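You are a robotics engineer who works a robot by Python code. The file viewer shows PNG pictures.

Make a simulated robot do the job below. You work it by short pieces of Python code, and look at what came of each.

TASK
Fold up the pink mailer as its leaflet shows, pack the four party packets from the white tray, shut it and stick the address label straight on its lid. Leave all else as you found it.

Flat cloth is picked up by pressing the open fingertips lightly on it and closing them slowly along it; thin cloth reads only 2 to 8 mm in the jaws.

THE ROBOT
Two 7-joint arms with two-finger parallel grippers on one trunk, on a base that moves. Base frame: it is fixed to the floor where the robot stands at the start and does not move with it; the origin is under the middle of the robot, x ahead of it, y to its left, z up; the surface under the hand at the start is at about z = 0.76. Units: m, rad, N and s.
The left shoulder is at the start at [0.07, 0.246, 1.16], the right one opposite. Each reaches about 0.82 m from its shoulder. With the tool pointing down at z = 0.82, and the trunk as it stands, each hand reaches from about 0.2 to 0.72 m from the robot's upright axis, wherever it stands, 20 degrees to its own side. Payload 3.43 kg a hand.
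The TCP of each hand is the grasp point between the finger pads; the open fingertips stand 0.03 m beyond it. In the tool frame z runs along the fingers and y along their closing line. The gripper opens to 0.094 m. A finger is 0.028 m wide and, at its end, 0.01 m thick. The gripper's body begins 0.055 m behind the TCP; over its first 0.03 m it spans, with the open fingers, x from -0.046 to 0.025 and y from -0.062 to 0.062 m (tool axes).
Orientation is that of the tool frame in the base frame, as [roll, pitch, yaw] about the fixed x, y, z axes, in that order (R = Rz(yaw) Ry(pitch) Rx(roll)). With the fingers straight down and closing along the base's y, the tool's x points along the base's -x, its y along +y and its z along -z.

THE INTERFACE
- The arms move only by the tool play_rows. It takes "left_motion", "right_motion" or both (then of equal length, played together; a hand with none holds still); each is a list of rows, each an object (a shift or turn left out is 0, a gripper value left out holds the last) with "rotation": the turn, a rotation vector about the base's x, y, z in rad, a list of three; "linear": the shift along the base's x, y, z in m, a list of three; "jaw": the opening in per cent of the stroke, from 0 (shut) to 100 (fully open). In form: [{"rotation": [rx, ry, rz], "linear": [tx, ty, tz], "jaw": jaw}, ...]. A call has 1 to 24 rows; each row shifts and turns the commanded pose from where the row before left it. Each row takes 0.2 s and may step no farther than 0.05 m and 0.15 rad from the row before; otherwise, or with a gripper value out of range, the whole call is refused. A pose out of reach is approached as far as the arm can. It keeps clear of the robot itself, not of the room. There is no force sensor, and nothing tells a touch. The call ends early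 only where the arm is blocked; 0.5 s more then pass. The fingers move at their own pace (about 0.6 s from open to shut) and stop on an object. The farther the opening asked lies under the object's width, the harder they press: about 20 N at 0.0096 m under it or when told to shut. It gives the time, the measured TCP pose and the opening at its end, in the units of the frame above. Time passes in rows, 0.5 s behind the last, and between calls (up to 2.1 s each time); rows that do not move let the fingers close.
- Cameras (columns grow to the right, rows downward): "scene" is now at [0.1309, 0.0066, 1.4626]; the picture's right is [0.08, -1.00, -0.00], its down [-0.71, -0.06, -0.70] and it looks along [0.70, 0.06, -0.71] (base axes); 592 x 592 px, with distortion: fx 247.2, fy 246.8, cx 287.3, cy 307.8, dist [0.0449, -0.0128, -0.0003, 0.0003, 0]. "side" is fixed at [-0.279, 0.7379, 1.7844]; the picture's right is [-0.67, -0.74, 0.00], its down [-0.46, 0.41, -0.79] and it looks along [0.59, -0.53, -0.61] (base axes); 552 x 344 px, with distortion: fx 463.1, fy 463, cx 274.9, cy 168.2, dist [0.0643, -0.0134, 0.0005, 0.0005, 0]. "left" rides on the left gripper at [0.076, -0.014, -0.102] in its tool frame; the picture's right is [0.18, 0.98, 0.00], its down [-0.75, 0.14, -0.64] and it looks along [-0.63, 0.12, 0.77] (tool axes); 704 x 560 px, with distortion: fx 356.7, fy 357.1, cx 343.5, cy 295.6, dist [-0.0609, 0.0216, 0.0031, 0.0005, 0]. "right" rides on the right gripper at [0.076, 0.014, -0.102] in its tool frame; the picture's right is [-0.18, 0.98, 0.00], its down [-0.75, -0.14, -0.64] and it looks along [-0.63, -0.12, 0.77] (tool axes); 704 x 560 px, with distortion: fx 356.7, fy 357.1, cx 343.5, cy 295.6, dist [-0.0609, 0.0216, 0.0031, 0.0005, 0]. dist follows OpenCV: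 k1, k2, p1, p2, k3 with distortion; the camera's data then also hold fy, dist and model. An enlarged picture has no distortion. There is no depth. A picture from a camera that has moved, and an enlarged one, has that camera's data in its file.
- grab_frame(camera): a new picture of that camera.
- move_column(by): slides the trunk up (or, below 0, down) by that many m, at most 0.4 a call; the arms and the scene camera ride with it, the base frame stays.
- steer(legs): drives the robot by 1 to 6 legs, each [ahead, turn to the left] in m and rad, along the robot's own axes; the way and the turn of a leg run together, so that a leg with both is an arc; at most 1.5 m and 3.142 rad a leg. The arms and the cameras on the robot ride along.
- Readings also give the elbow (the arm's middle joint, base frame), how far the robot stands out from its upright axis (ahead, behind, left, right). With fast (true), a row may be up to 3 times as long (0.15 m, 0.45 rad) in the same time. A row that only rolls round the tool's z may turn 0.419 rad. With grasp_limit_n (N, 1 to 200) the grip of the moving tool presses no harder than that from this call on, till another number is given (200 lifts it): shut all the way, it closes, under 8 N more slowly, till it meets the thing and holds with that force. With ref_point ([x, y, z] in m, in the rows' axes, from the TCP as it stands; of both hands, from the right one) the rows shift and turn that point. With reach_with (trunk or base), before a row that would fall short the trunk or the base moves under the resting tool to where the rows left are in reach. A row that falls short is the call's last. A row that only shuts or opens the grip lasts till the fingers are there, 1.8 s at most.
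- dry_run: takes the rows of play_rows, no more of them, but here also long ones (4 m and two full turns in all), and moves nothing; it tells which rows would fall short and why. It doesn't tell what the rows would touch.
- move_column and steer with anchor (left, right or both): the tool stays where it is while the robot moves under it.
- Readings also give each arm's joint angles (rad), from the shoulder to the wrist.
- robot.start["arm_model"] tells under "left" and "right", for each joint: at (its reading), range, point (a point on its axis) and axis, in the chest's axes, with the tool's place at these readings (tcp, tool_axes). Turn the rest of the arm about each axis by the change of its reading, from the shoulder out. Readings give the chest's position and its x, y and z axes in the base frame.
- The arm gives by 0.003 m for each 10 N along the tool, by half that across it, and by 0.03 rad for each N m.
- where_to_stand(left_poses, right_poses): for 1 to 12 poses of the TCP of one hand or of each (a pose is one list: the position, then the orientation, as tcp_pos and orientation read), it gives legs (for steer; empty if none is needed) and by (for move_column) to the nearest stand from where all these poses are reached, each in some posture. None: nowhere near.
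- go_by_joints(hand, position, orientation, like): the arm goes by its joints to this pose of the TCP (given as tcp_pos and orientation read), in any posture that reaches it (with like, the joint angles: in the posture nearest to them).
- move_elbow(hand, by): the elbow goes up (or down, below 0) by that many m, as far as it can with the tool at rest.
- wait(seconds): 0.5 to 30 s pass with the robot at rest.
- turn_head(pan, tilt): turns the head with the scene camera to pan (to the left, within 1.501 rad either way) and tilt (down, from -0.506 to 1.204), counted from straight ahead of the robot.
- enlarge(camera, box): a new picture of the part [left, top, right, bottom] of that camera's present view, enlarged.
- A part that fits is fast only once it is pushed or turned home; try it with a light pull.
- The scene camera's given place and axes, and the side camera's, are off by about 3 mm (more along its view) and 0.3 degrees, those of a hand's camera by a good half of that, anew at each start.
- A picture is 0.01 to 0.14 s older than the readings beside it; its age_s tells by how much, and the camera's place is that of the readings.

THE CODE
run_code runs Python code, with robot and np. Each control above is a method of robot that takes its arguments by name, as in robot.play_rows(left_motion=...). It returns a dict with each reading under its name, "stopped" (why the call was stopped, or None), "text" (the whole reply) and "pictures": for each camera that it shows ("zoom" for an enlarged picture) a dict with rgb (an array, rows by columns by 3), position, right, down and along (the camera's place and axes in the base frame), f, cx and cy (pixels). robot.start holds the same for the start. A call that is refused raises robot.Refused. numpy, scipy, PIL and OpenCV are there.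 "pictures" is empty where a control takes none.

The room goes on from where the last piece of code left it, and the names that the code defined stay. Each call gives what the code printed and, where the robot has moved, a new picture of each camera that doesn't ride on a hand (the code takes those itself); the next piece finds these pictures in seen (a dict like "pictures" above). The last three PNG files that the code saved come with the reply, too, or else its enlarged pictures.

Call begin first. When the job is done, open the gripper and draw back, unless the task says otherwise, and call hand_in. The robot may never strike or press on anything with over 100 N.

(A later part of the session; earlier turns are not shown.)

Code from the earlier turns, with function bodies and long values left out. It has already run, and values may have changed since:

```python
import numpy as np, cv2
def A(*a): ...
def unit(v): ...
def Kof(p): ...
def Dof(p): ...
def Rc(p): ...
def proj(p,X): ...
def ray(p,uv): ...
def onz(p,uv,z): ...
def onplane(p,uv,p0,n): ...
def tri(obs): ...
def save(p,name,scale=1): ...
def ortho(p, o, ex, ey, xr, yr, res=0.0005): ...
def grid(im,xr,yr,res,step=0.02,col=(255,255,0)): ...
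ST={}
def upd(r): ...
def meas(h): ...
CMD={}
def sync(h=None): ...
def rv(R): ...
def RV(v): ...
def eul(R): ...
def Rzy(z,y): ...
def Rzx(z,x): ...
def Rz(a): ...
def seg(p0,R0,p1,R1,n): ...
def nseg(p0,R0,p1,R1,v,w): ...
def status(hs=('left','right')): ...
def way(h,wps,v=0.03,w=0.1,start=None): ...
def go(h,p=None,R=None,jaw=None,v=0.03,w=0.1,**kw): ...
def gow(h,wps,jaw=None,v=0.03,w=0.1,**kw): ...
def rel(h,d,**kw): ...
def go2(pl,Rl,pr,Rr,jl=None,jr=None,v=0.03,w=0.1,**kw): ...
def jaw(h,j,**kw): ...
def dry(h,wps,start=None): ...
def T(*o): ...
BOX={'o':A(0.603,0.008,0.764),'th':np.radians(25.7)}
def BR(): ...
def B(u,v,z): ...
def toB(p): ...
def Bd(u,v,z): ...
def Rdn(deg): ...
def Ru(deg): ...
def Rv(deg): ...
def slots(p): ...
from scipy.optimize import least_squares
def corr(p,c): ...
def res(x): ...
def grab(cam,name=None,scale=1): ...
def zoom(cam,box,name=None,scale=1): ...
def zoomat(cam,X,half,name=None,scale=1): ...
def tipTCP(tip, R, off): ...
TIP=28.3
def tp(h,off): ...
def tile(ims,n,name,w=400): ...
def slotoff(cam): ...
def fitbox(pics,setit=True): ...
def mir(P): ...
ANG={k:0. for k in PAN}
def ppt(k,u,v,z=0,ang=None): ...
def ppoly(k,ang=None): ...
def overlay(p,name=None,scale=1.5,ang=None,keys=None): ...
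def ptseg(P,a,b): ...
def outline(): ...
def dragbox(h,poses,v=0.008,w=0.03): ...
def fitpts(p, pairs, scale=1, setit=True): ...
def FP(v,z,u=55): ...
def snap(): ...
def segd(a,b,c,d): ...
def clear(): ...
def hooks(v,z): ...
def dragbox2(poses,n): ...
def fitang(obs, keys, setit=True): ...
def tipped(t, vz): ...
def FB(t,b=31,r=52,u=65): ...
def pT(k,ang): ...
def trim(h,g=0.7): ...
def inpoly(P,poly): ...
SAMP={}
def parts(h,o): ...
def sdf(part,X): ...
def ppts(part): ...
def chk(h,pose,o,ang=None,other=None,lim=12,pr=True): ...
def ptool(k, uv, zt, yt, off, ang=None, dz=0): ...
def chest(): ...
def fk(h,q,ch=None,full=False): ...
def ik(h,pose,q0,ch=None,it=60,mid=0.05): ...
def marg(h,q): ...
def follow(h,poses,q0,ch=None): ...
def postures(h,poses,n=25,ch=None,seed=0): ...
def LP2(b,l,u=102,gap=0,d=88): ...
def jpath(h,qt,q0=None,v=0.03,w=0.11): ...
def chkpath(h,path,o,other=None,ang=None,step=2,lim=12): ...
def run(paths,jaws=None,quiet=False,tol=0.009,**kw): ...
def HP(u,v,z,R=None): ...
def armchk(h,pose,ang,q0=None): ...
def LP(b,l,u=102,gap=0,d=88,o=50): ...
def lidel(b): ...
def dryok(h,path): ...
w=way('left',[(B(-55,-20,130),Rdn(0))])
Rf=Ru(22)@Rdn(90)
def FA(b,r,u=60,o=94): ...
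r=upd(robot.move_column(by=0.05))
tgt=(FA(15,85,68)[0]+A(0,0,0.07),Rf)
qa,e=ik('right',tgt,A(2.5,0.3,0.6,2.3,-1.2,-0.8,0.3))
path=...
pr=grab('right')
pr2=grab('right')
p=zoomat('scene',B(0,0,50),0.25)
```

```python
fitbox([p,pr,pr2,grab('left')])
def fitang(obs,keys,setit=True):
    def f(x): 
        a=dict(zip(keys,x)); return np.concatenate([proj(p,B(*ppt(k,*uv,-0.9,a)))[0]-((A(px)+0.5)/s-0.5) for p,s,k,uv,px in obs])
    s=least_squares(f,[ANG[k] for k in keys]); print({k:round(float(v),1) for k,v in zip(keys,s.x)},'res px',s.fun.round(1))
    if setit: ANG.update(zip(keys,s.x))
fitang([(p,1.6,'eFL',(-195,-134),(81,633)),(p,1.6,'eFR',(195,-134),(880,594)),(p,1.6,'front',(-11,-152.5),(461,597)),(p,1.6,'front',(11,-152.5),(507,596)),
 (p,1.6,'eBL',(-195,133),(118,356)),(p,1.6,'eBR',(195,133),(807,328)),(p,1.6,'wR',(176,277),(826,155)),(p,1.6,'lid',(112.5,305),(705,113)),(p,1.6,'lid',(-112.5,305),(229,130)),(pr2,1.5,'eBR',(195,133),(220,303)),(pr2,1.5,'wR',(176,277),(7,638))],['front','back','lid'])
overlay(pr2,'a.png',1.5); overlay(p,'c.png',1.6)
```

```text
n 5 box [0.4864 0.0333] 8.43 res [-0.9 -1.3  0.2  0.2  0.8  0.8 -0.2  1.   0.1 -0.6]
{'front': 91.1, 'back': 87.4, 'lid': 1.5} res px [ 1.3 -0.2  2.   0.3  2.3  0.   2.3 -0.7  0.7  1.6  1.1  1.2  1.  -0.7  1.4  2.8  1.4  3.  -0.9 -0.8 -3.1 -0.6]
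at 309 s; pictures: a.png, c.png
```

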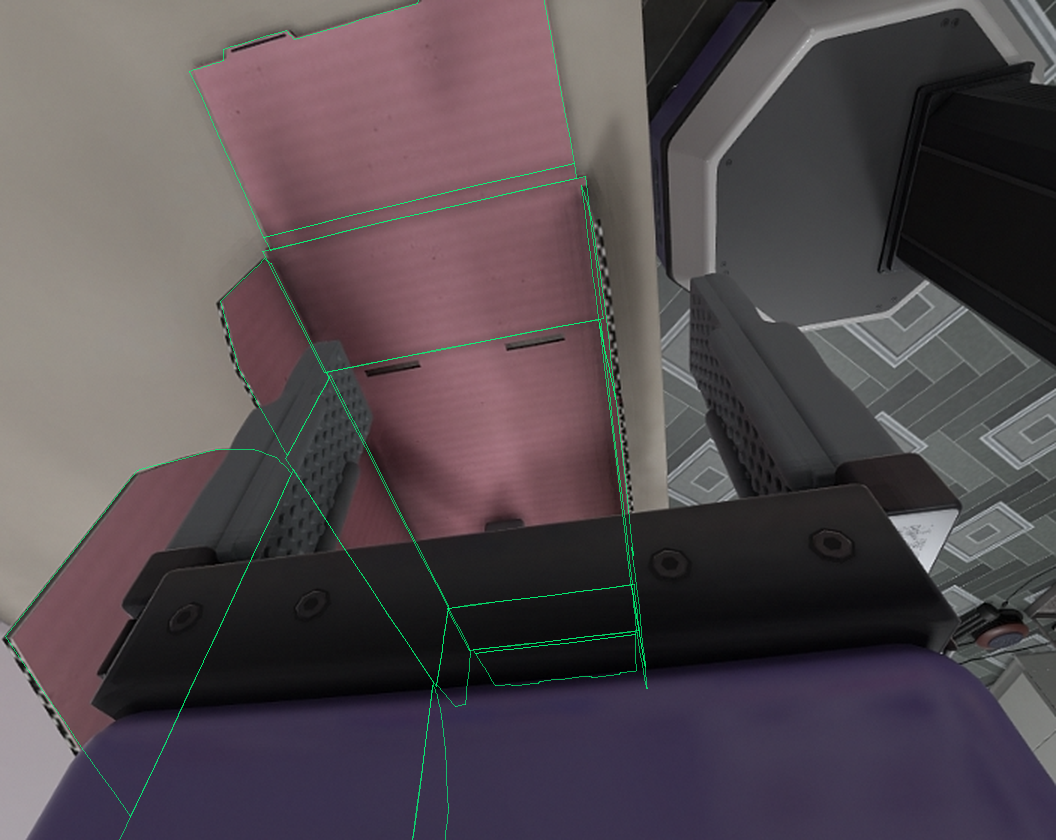

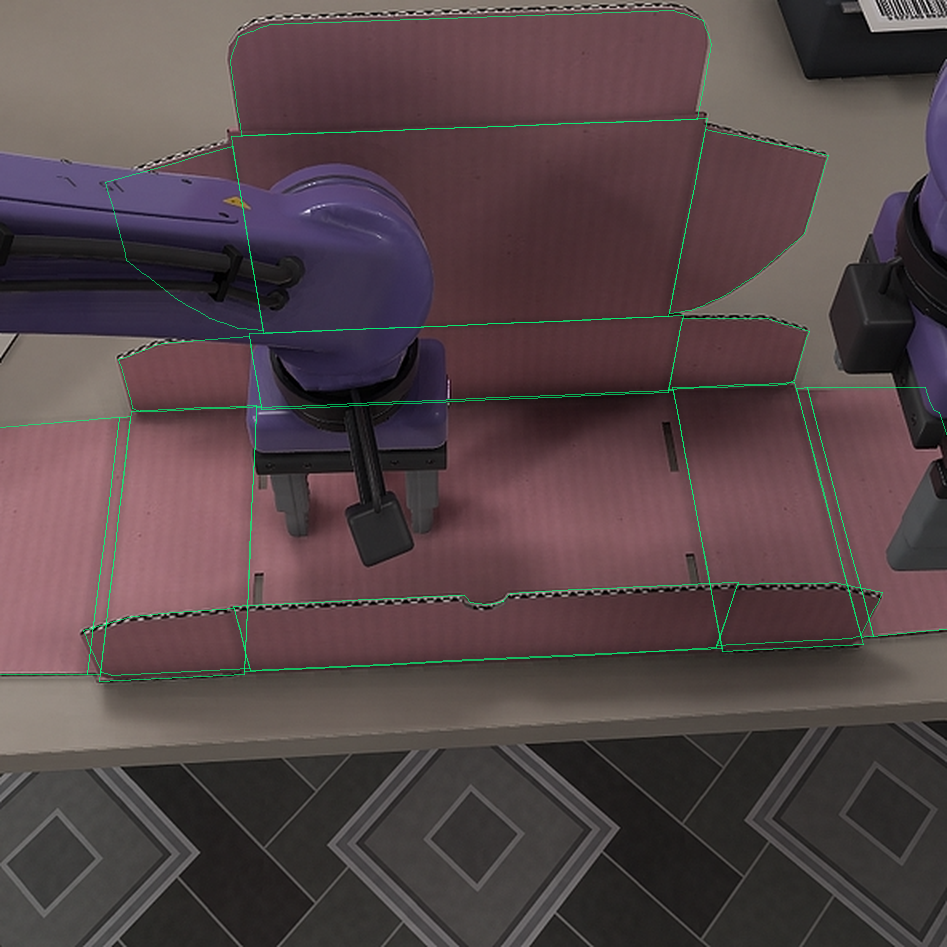

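```python
def fdist(h,pose,o,k,ang,names=('tip+','tip-','fin+','fin-')):
    p,R=pose; Rk,tk=pT(k,{**ANG,**ang}); X=((SAMP[k]@Rk.T+tk)-toB(p))@(BR().T@R); P=parts(h,o)
    return min(sdf(P[n],X).min() for n in names)-0.9
def touch(h,pose,o,k,ang,gap=0):
    Rk,tk=pT(k,{**ANG,**ang}); n=BR()@(Rk@A(0,0,-1)); p,R=pose; p=p+n*0.03
    for i in range(14):
        d=fdist(h,(p,R),o,k,ang)-gap; p=p-n*d/1000
        if abs(d)<0.05: break
    return p,R
def earpose(k,a,gap=0,r=57,zt=24,tilt=45):
    s=1 if k[2]=='R' else -1; f=1 if k[1]=='B' else -1; h='right' if s>0 else 'left'
    yaw=np.interp(a,[0,60,130],[22,5,-22])*f*s
    R=Rz(np.radians(yaw))@Rv(tilt*s)@Rdn(90*s)
    tip=B(*ppt(k,s*(120.5+r),f*(79.5+zt),0,{k:a}))
    return touch(h,(tipTCP(tip,R,(0,0,TIP)),R),0,k,{k:a},gap)
hold=(CMD['left'],57)
for k in ('eFR','eBR'):
    for a in (0,30,60,90,130):
        ps=earpose(k,a); print(k,a,toB(ps[0]+ps[1][:,2]*TIP/1000).round(),end=' '); chk('right',ps,0,{**({'eFR':87} if k=='eBR' else {}),k:a},hold)
    print(dry('right',[earpose(k,0,15),earpose(k,60),earpose(k,130)]))
```

```text
eFR 0 [178. -91.  23.] {'tip+/eFR': 8.5, 'tip-/eFR': 0.0, 'fin-/eFR': 1.4}
eFR 30 [176. -61.  23.] {'tip+/eFR': 4.8, 'tip-/eFR': 0.0, 'fin-/eFR': 5.6}
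eFR 60 [159. -35.  22.] {'tip+/eFR': 3.2, 'tip-/eFR': 0.0, 'fin-/eFR': 10.7}
eFR 90 [131. -22.  22.] {'tip+/eFR': 1.0, 'tip-/eFR': 0.0}
eFR 130 [ 93. -28.  22.] {'tip+/eFR': 0.0, 'tip-/eFR': 2.1}
every row is in reach
eBR 0 [178.  94.  22.] {'tip+/eBR': 0.2, 'fin+/eBR': 0.0, 'tip-/eBR': 8.4}
eBR 30 [177.  64.  24.] {'tip+/eBR': 0.0, 'fin+/eBR': 5.5, 'tip-/eBR': 5.5}
eBR 60 [160.  38.  25.] {'tip+/eBR': 0.0, 'fin+/eBR': 11.3, 'tip-/eBR': 3.6}
eBR 90 [132.  24.  26.] {'tip+/eBR': 0.0, 'tip-/eBR': 1.2}
eBR 130 [93. 29. 25.] {'fin+/eFR': 3.3, 'tip+/eBR': 2.0, 'tip-/eBR': 0.0}
right hand would fall short: row 1 (row 1: the arm is stretched; short by 0.007 m and 0.017 rad; another posture of the arm reaches the last pose; with reach_with the robot looks for a place from which the rows are in reach)
at 309 s; pictures: scene, side
```

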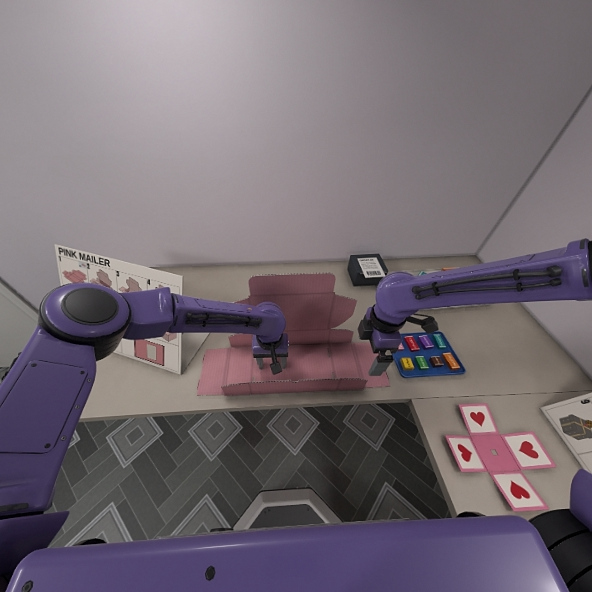

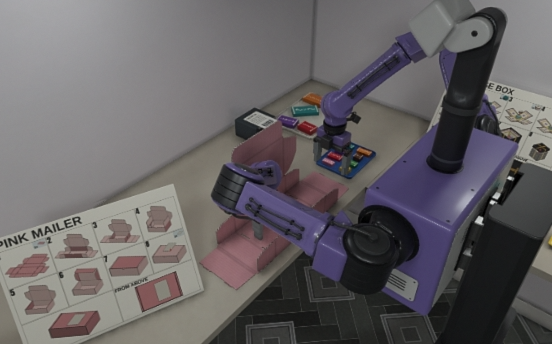

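```python
def eardo(k,amax,a0=0,tilt=40,start=True,aback=70):
    h='right' if k[2]=='R' else 'left'
    if start:
        ps=earpose(k,a0,14,tilt=tilt); up=(ps[0]+A(0,0,0.085),ps[1])
        w=way(h,[up]); chkpath(h,w,0,(CMD['left' if h=='right' else 'right'],57)); dryok(h,w)
        run({h:w},{h:0},quiet=True); trim(h)
        w=way(h,[ps],v=0.02); chkpath(h,w,0,lim=4); run({h:w},quiet=True)
    path=way(h,[earpose(k,a,tilt=tilt) for a in list(np.arange(a0,amax,6))+[amax]],v=0.02); path.append(path[-1])
    dryok(h,path); run({h:path})
    pk=zoomat('scene',B(0,0,50),0.22); overlay(pk,'a.png',1.5,{k:amax})
    gow(h,[earpose(k,a,tilt=tilt) for a in np.arange(amax-10,aback-1,-10)],quiet=True)
eardo('eFR',130)
ANG['eFR']=87
p=zoomat('scene',B(0,0,50),0.22); overlay(p,'c.png',1.5)
```

```text
n 8 tcp range [ 189. -114.  130.] [194. -55. 156.] {}
n 5 tcp range [ 194. -114.   45.] [ 195. -114.  114.] {}
right pos [ 0.4827 -0.0801  0.8068] err mm [ 0.3 -1.1 -0.8] rot err [ 0.001  0.003 -0.001] open 0.0 q [1.625, 0.752, 0.909, 1.539, -0.332, -1.037, -1.491] elb [0.3535, -0.3784, 1.1462]
at 321 s; pictures: scene, side, a.png, c.png
```

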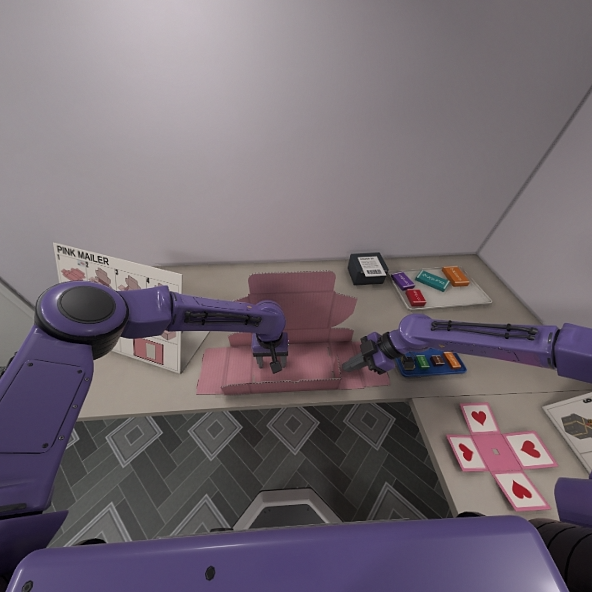

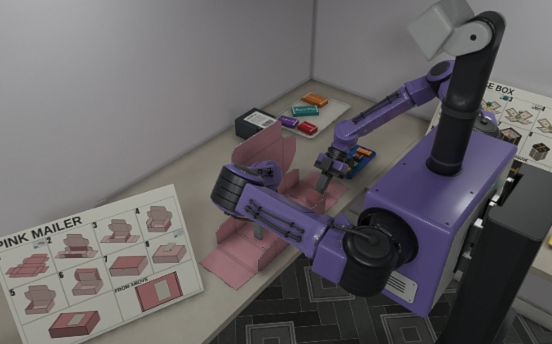

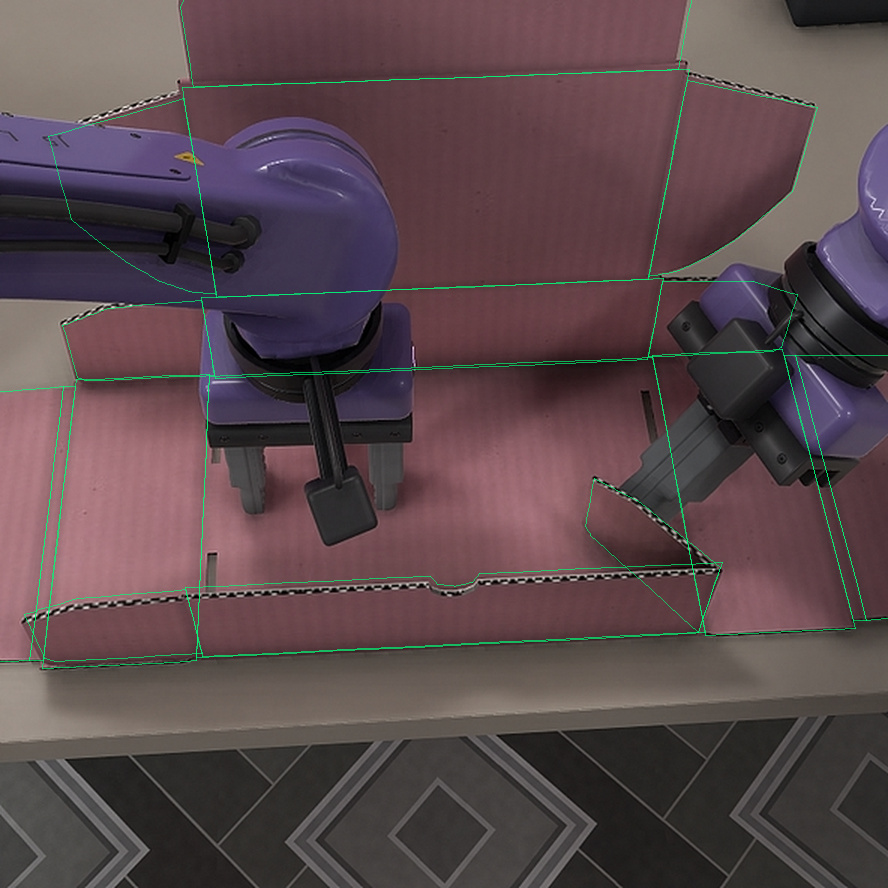

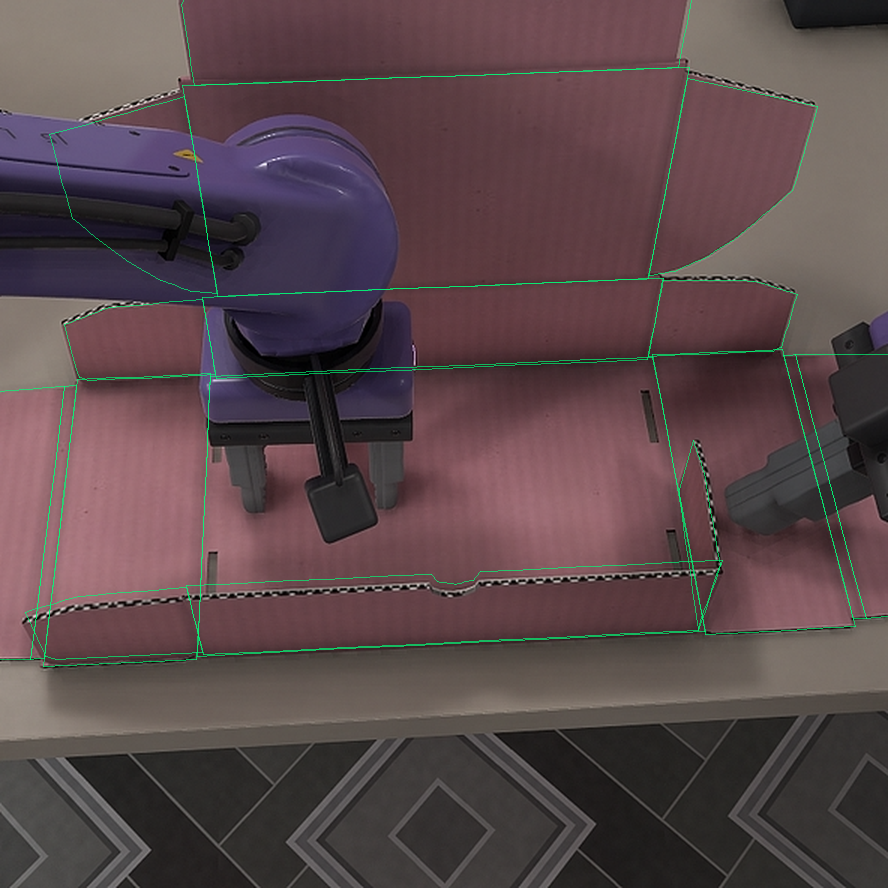

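```python
ANG['front']=88.5
ps=earpose('eBR',0,12,tilt=40); out=(ps[0]+Bd(0.045,0,0.045),ps[1])
w=way('right',[(CMD['right'][0]+Bd(0.07,0,0.05),None),out]); w2=way('right',[ps],v=0.015,start=out)
chkpath('right',w+w2,0,(CMD['left'],57)); print(dry('right',[w[3],out,ps,earpose('eBR',130,tilt=40)]))
```

```text
n 13 tcp range [192. -30.  44.] [239. 114.  94.] {'tip+/eBR': (11.5, 10)}
every row is in reach
at 321 s; pictures: scene, side
```

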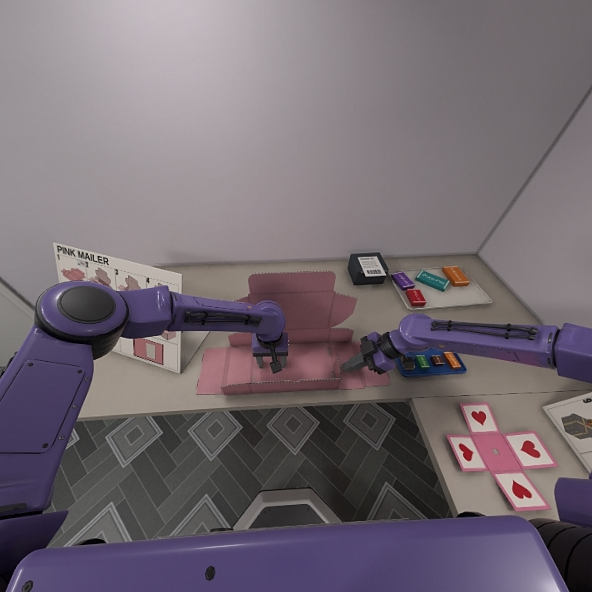

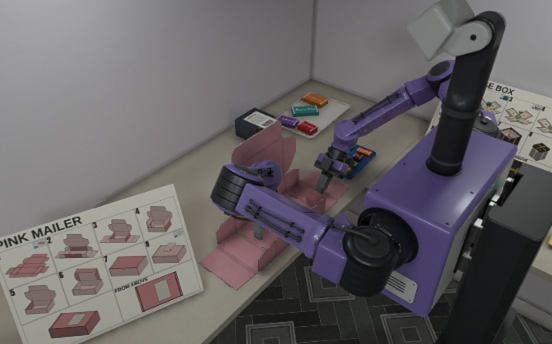

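```python
run({'right':w}); trim('right'); run({'right':w2},quiet=True)
eardo('eBR',130,start=False)
ANG['eBR']=87
p=zoomat('scene',B(0,0,50),0.22); overlay(p,'c.png',1.5)
```

```text
right pos [ 0.6319 -0.1864  0.8524] err mm [-2.3  0.4 -0. ] rot err [0.002 0.002 0.002] open 0.0 q [1.496, 0.489, 0.965, 0.562, 0.18, -1.838, -1.532] elb [0.3804, -0.3077, 1.1106]
right pos [ 0.5245 -0.0728  0.8116] err mm [ 0.1 -0.1  0.7] rot err [-0.005  0.003 -0.004] open 0.0 q [1.874, 0.731, 0.6, 1.775, -0.363, -0.26, -1.183] elb [0.3458, -0.382, 1.1917]
at 332 s; pictures: scene, side, a.png, c.png
```

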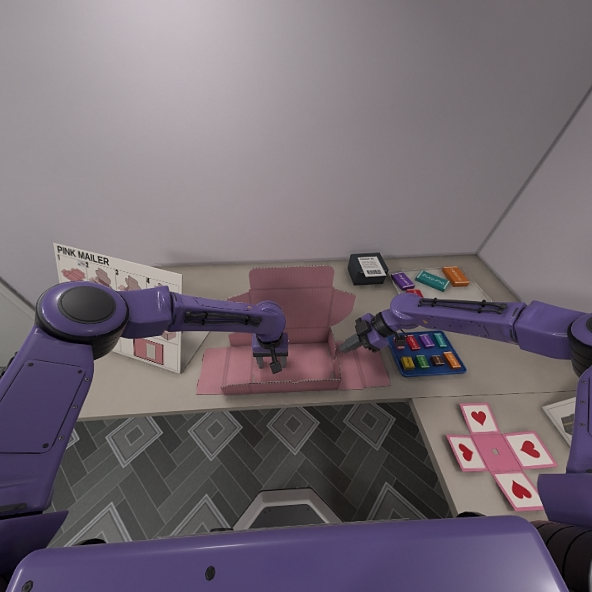

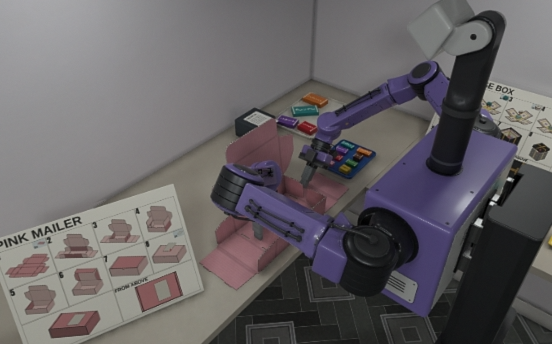

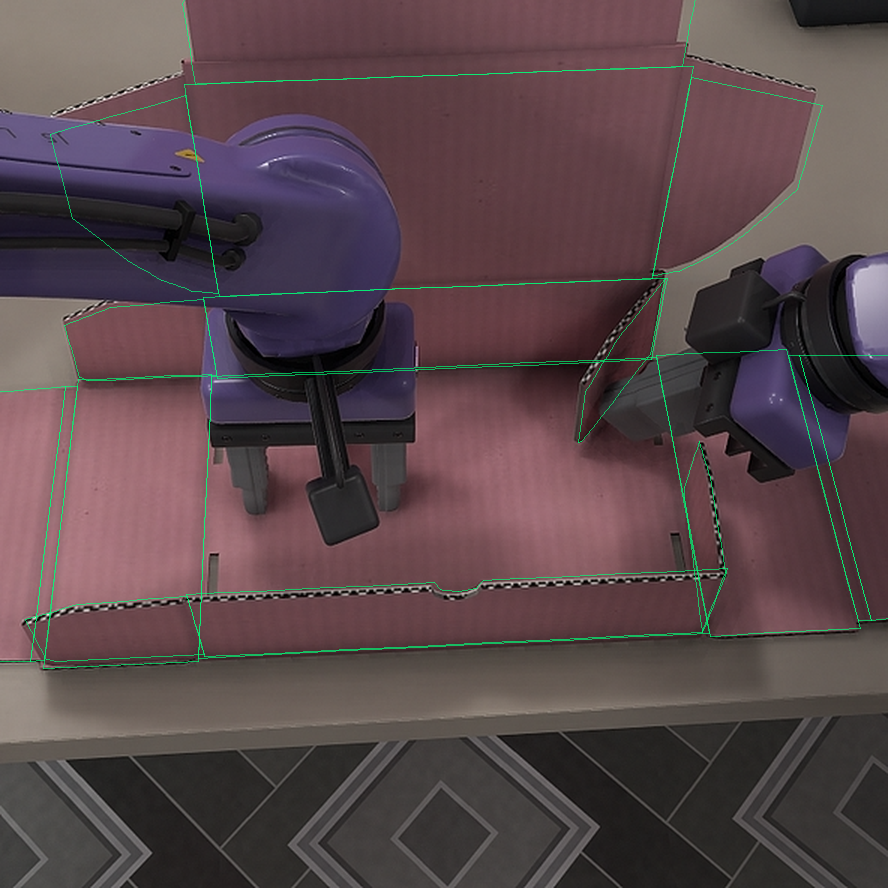

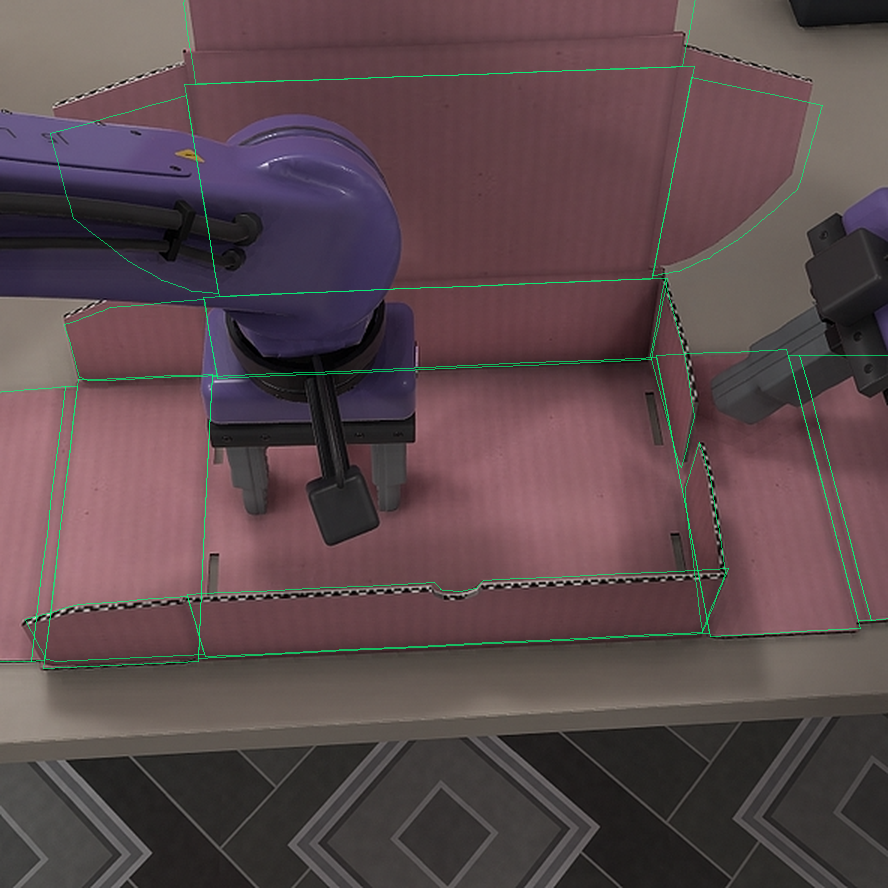

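```python
rel('left',[0,0,0.012],v=0.005,quiet=True)
gow('left',[(CMD['left'][0]+A(0,0,0.10),None),(B(-130,-60,170),Rdn(0))],quiet=True); clear()
w=way('right',[(CMD['right'][0]+Bd(0.03,-0.02,0.08),None),(B(150,-60,170),Rdn(90)),(B(30,-80,140),Rdn(90))]); chkpath('right',w,50,(CMD['left'],57)); dryok('right',w)
run({'right':w},{'right':45}); trim('right')
pr=grab('right'); pl=grab('left'); p=zoomat('scene',B(0,0,50),0.3); fitbox([pr,pl,p]); overlay(pr,'a.png',1.3); overlay(p,'b.png',1.6); overlay(pl,'c.png',1.3)
```

```text
leaflet: forearm 0.255 tool 0.215 cam 0.297
n 15 tcp range [ 30. -80.  74.] [201.  25. 170.] {}
right pos [ 0.4129 -0.0089  0.9042] err mm [ 1.2 -0.8  0.4] rot err [-0.001  0.007 -0.002] open 0.0423 q [2.365, 0.127, 0.625, 1.995, -0.62, -0.826, -0.248] elb [0.3239, -0.2204, 1.3348]
n 6 box [0.4862 0.0347] 8.36 res [ 1.  -1.4  0.7 -1.2  0.2  0.3 -0.7  0.6 -0.3  1.2 -1.   0.6]
at 339 s; pictures: scene, side, a.png, b.png, c.png
```

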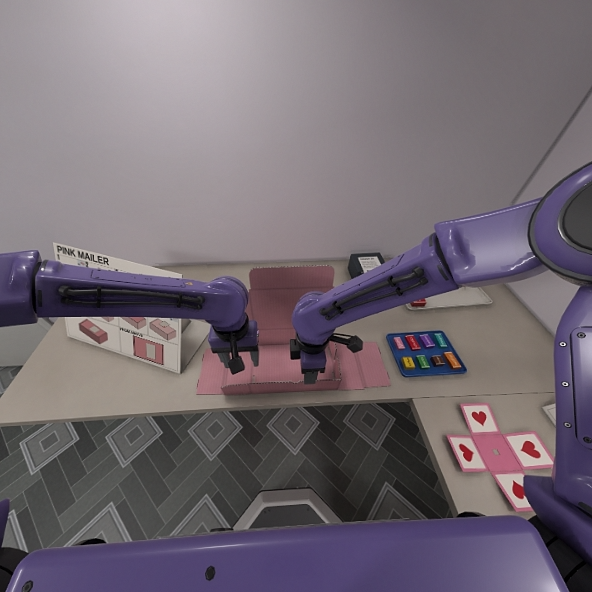

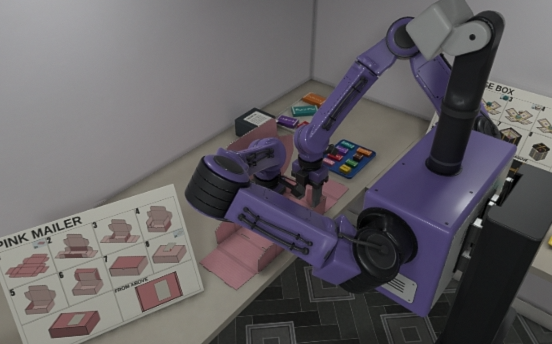

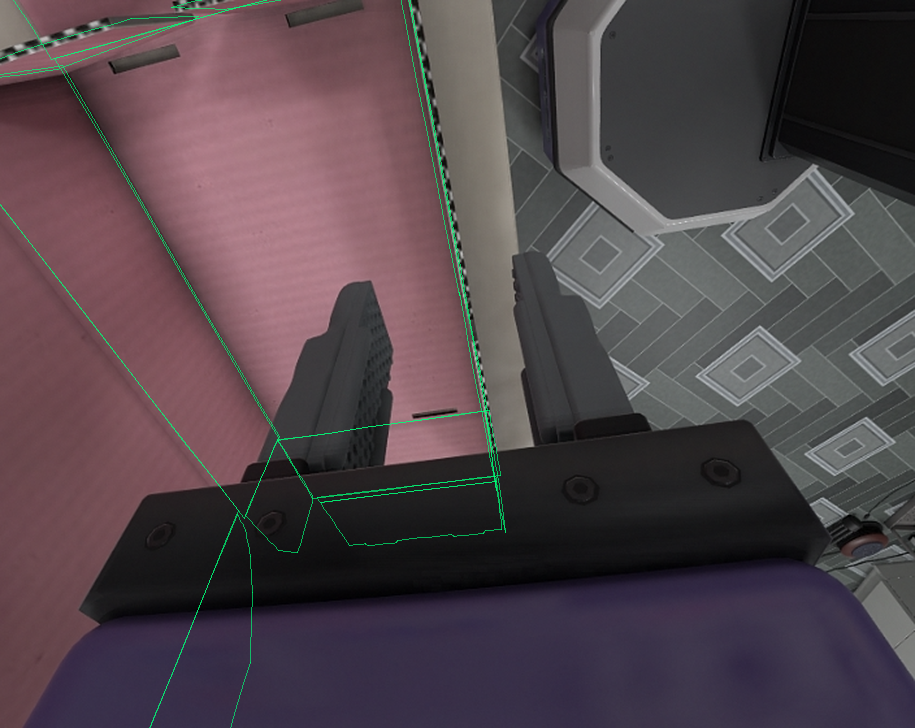

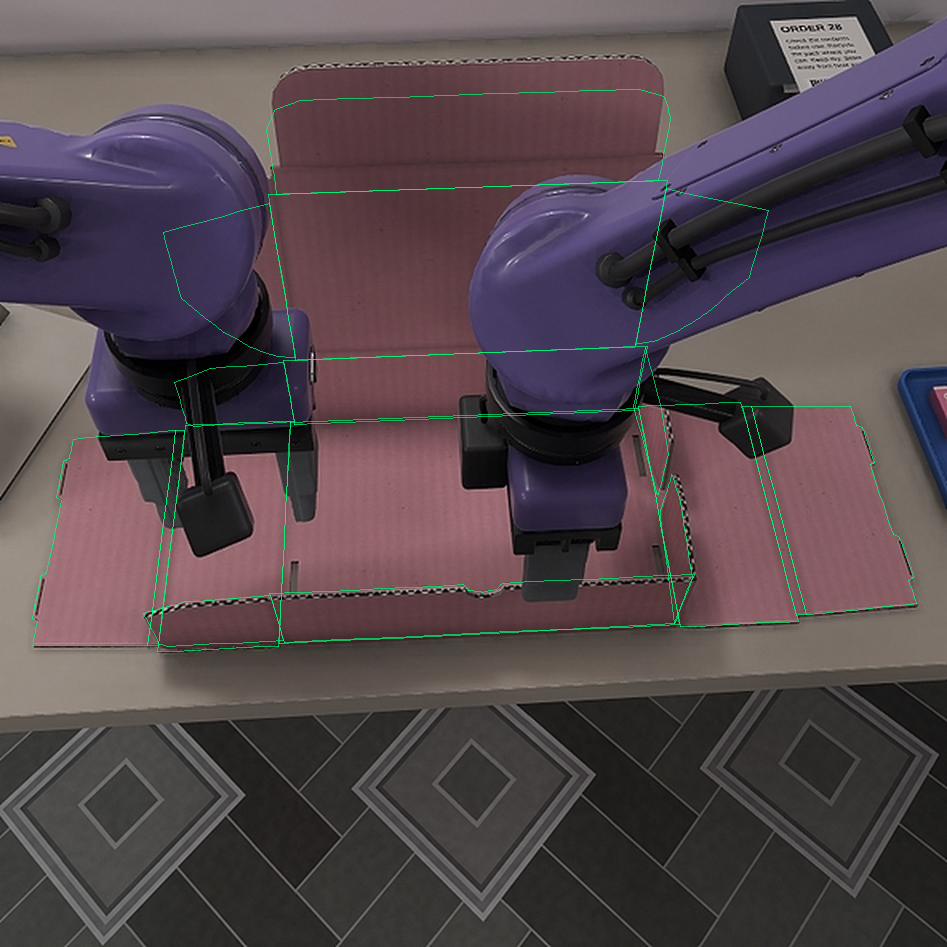

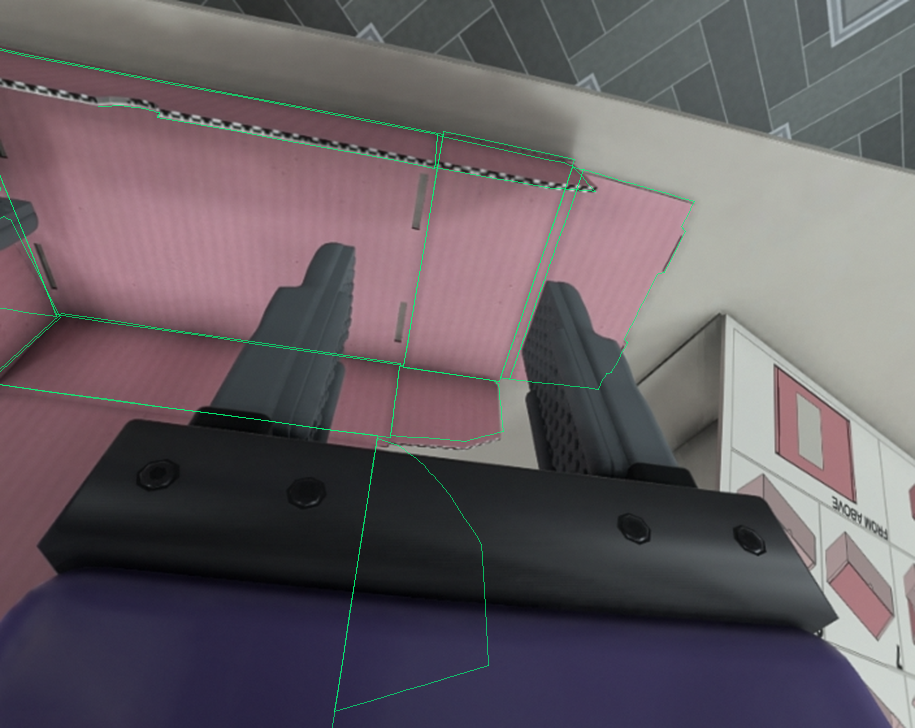

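```python
ANG['lid']=0
fitang([(p,1.6,'lid',(112.5,305),(663,153)),(p,1.6,'lid',(-112.5,305),(270,166)),(pl,1.3,'eBL',(-195,133),(500,438))],['back','lid'])
E=onz(p,np.array([(5,715),(940,664)])/1.6,0.762); print(toB(E),E); TEDGE=E
Rg=Ru(1.5)@Rdn(90)
go('right',B(30,-81.2,58),Rg,v=0.015,quiet=True)
jaw('right',0,grasp_limit_n=12); print(tp('right',(0,0,TIP)))
d=Bd(0.02,-0.062,0)
rel('right',d,v=0.006)
BOX['o']+=d
jaw('right',45,quiet=True); rel('right',[0,0,0.09],quiet=True)
pr=grab('right'); pl=grab('left'); p=zoomat('scene',B(0,0,50),0.33); fitbox([pr,pl,p]); overlay(p,'b.png',1.6); print(toB(TEDGE))
```

```text
{'back': 80.5, 'lid': 3.1} res px [-1.8  0.1  0.5  0.5  0.3  0.1]
[[-282.6123 -114.0458   -1.8412]
 [ 276.8783 -111.1074   -1.8412]] [[ 0.3323  0.2978  0.762 ]
 [ 0.4165 -0.2554  0.762 ]]
right pos [ 0.4102 -0.0064  0.8224] err mm [-0.   0.4  0.6] rot err [-0.006 -0.003 -0.004] open 0.0075 q [2.206, -0.035, 0.517, 1.941, -0.817, -0.578, -0.176] elb [0.3429, -0.1744, 1.2954]
[ 29.8 -80.4  30.3]
right pos [ 0.3517 -0.0356  0.8219] err mm [-0.1 -0.   0.1] rot err [-0.002 -0.004 -0.002] open 0.0074 q [2.346, -0.133, 0.473, 2.182, -0.948, -0.351, -0.042] elb [0.3123, -0.1479, 1.3255]
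n 5 box [0.4294 0.0069] 8.98 res [ 1.2 -0.9 -0.6  0.5  0.7 -0.3 -0.6  0.4 -0.6  0.4]
[[-302.4164  -50.5448   -1.8412]
 [ 257.0735  -53.6143   -1.8412]]
at 347 s; pictures: scene, side, b.png
```

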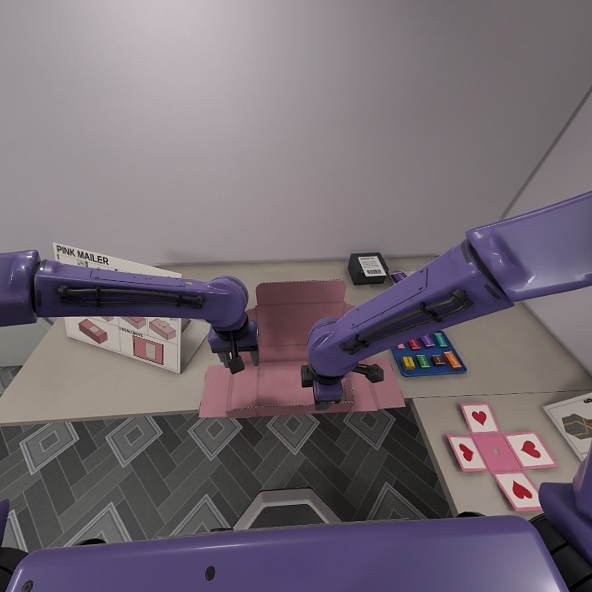

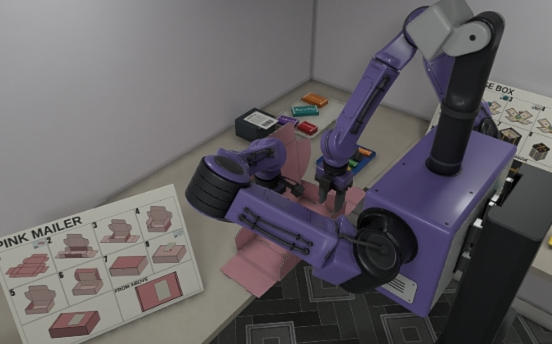

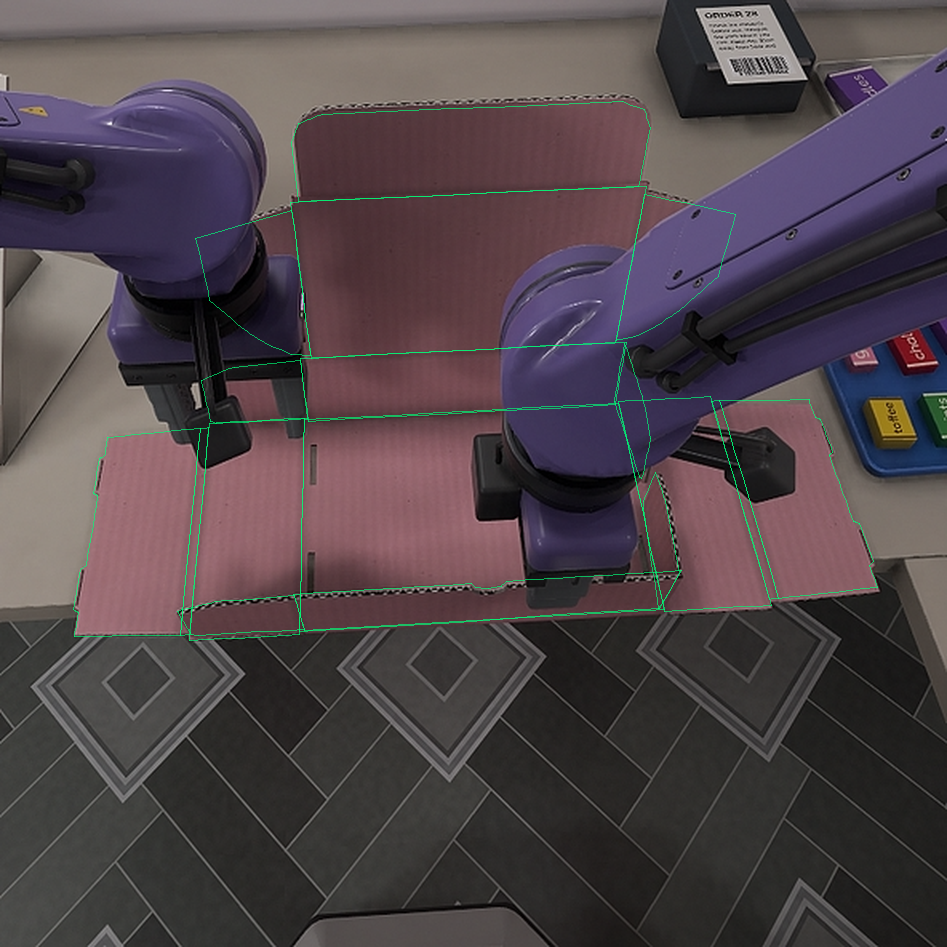

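```python
r=upd(robot.steer(legs=[[-0.05,0]])); print(r['stopped'],ST['robot x, y, heading']); sync()
go('left',B(-200,-70,190),None,quiet=True)
w=way('right',[(B(50,-40,150),Rdn(0)),(B(48,8,110),Rdn(0))]); chkpath('right',w,57,(CMD['left'],57)); dryok('right',w)
run({'right':w},{'right':60},grasp_limit_n=200); trim('right')
go('right',B(48,8,36),Rdn(0),v=0.015,quiet=True); go('right',B(48,8,24),v=0.004)
hold=(CMD['right'],57)
for k in ('eFL','eBL'):
    for a in (0,30,60,90,130):
        ps=earpose(k,a,tilt=35); print(k,a,toB(ps[0]+ps[1][:,2]*TIP/1000).round(),end=' '); chk('left',ps,0,{**({'eFL':87} if k=='eBL' else {}),k:a},hold); armchk('left',ps,{k:a})
```

```text
None [-0.0507, -0.0059, 0.145]
n 19 tcp range [  30. -126.  110.] [ 50.   8. 150.] {}
right pos [ 0.4431 -0.0384  0.8761] err mm [-1.7  0.8  2.3] rot err [ 0.001 -0.002  0.002] open 0.0564 q [2.335, -0.112, 0.318, 1.745, -0.087, -0.71, 0.698] elb [0.2706, -0.1667, 1.3226]
right pos [ 0.4447 -0.0378  0.7929] err mm [-0.1  1.4  5.1] rot err [ 0.001 -0.002 -0.   ] open 0.0564 q [2.105, -0.173, 0.251, 1.63, -0.136, -0.562, 0.658] elb [0.3008, -0.1455, 1.2648]
eFL 0 [-178.  -94.   23.] {'tip+/eFL': 0.1, 'fin+/eFL': 0.0, 'tip-/eFL': 8.9}
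e 0.0000 [ 1.78  1.06  0.71  2.26 -1.97 -0.46  0.31] elbow [-549. -248.  392.] forearm {'leaflet': 268}
eFL 30 [-177.  -65.   23.] {'tip+/eFL': 0.0, 'fin+/eFL': 4.1, 'tip-/eFL': 6.0}
e 0.0002 [ 1.73  1.02  0.82  2.11 -1.44 -0.49 -0.29] elbow [-541. -236.  387.] forearm {'leaflet': 225}
eFL 60 [-161.  -38.   24.] {'tip+/eFL': 0.0, 'fin+/eFL': 8.2, 'tip-/eFL': 3.6}
e 0.0000 [ 1.58  0.95  1.03  1.95 -1.15 -0.65 -0.59] elbow [-526. -217.  368.] forearm {'leaflet': 187}
eFL 90 [-133.  -23.   25.] {'tip+/eFL': 0.0, 'fin+/eFL': 11.7, 'tip-/eFL': 1.0}
e 0.0000 [ 1.47  0.83  1.19  1.78 -0.96 -0.84 -0.8 ] elbow [-499. -193.  348.] forearm {'leaflet': 160}
eFL 130 [-93. -28.  24.] {'tip+/eFL': 1.5, 'tip-/eFL': 0.0, 'fin-/eFL': 9.1}
e 0.0000 [ 1.39  0.66  1.3   1.63 -0.84 -1.06 -0.96] elbow [-460. -167.  328.] forearm {'leaflet': 163}
eBL 0 [-178.  102.   20.] {'tip-/eBL': 3.6, 'fin-/eBL': 0.0, 'neck/leaflet': 4.7, 'wrist/leaflet': -36.5, 'cam/leaflet': 18.3, 'camarm/leaflet': 18.4}
e 0.0000 [ 1.32  0.47  1.43  0.91 -0.52 -1.48 -1.27] elbow [-410. -146.  309.] forearm {'leaflet': 16}
eBL 30 [-177.   68.   25.] {'tip+/eBL': 5.2, 'fin+/eBL': 10.8, 'tip-/eBL': 0.0, 'fin-/eBL': 1.0, 'neck/leaflet': 18.7, 'wrist/leaflet': 2.6, 'cam/leaflet': -10.5, 'camarm/leaflet': 3.3}
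e 0.0000 [ 1.37  0.68  1.36  1.29 -0.64 -1.22 -1.12] elbow [-463. -169.  326.] forearm {'leaflet': 55}
eBL 60 [-161.   42.   30.] {'tip+/eBL': 2.3, 'fin+/eBL': 11.8, 'tip-/eBL': 0.0, 'fin-/eBL': 5.4}
e 0.0000 [ 1.42  0.77  1.29  1.53 -0.79 -1.   -0.93] elbow [-487. -184.  338.] forearm {'leaflet': 100}
eBL 90 [-132.   27.   32.] {'tip+/eBL': 0.0, 'tip-/eBL': 0.0, 'fin-/eBL': 10.9}
e 0.0000 [ 1.49  0.79  1.2   1.7  -1.04 -0.76 -0.6 ] elbow [-490. -184.  351.] forearm {'leaflet': 145}
eBL 130 [-94.  32.  31.] {'fin-/eFL': 10.1, 'tip+/eBL': 0.0, 'tip-/eBL': 2.6}
e 0.0000 [ 1.6   0.66  1.04  1.78 -1.46 -0.53  0.04] elbow [-463. -163.  374.] forearm {'leaflet': 190}
at 357 s; pictures: scene, side
```

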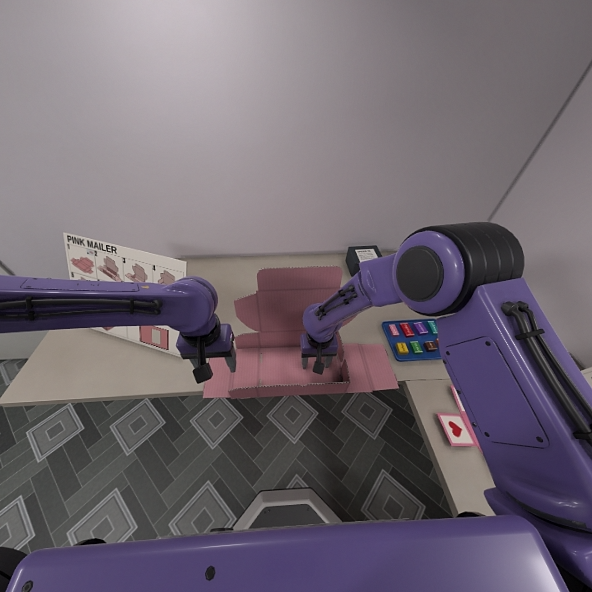

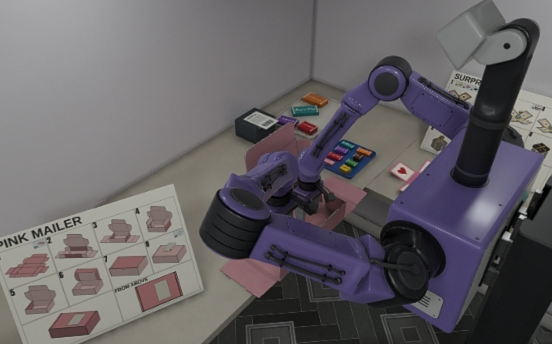

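```python
eardo('eFL',130,tilt=35); clear()
ANG['eFL']=87
p=zoomat('scene',B(0,0,50),0.24); overlay(p,'c.png',1.5)
def earpad(a,gap=0,tilt=15,r=58,zt=22,o=94):
    R=Rz(np.radians(np.interp(a,[0,60],[0,25])))@Rv(-tilt)@Rdn(-90)
    tip=B(*ppt('eBL',-(120.5+r),79.5+zt,0,{'eBL':a}))
    ps=(tipTCP(tip,R,(0,o/2,TIP)),R)
    Rk,tk=pT('eBL',{**ANG,'eBL':a}); n=BR()@(Rk@A(0,0,-1)); p_=ps[0]+n*0.02
    for i in range(14):
        d=fdist('left',(p_,R),o,'eBL',{'eBL':a},('tip+','fin+'))-gap; p_=p_-n*d/1000
    return p_,R
for a,g in ((0,8),(0,0),(20,0),(40,0),(60,0)):
    ps=earpad(a,g); print(a,toB(ps[0]).round(),end=' '); chk('left',ps,94,{'eBL':a},hold); armchk('left',ps,{'eBL':a})
```

```text
n 14 tcp range [-199. -115.  131.] [-193.  -73.  186.] {}
n 5 tcp range [-193. -116.   46.] [-192. -115.  115.] {}
left pos [0.3921 0.1097 0.8114] err mm [ 1.7 -0.9 -0.1] rot err [ 0.002  0.001 -0.   ] open 0.0001 q [1.513, 0.613, 1.126, 1.614, -0.719, -0.953, -1.065] elb [0.2042, 0.4253, 1.1222]
leaflet: forearm 0.176 tool 0.171 cam 0.142
0 [-186.   52.   45.] {'tip+/eBL': 10.7, 'fin+/eBL': 8.0, 'body/wL': 7.1}
e 0.0000 [ 1.73  0.55  0.9   1.53 -0.9  -0.94 -0.58] elbow [-436. -150.  406.] forearm {'wL': 86, 'leaflet': 129}
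0 [-186.   44.   47.] {'tip+/eBL': 2.6, 'fin+/eBL': 0.0, 'body/wL': 8.2}
e 0.0000 [ 1.75  0.56  0.89  1.57 -0.92 -0.92 -0.56] elbow [-440. -152.  410.] forearm {'leaflet': 136}
20 [-178.   24.   50.] {'tip+/eBL': 2.3, 'fin+/eBL': -0.0}
e 0.0000 [ 1.82  0.56  0.81  1.69 -1.01 -0.82 -0.33] elbow [-440. -155.  428.] forearm {'leaflet': 163}
40 [-164.    6.   53.] {'tip-/eFL': 4.7, 'fin-/eFL': 7.8, 'tip+/eBL': 1.2, 'fin+/eBL': 0.0}
e 0.0000 [ 1.9   0.51  0.73  1.79 -1.11 -0.72 -0.06] elbow [-429. -153.  448.] forearm {'leaflet': 192}
60 [-144.   -8.   56.] {'tip-/eFL': -5.2, 'fin-/eFL': -8.2, 'tip+/eBL': 0.0, 'fin+/eBL': 0.6}
e 0.0001 [ 1.96  0.41  0.68  1.85 -1.2  -0.63  0.23] elbow [-405. -148.  467.] forearm {'leaflet': 221}
at 370 s; pictures: scene, side, a.png, c.png
```

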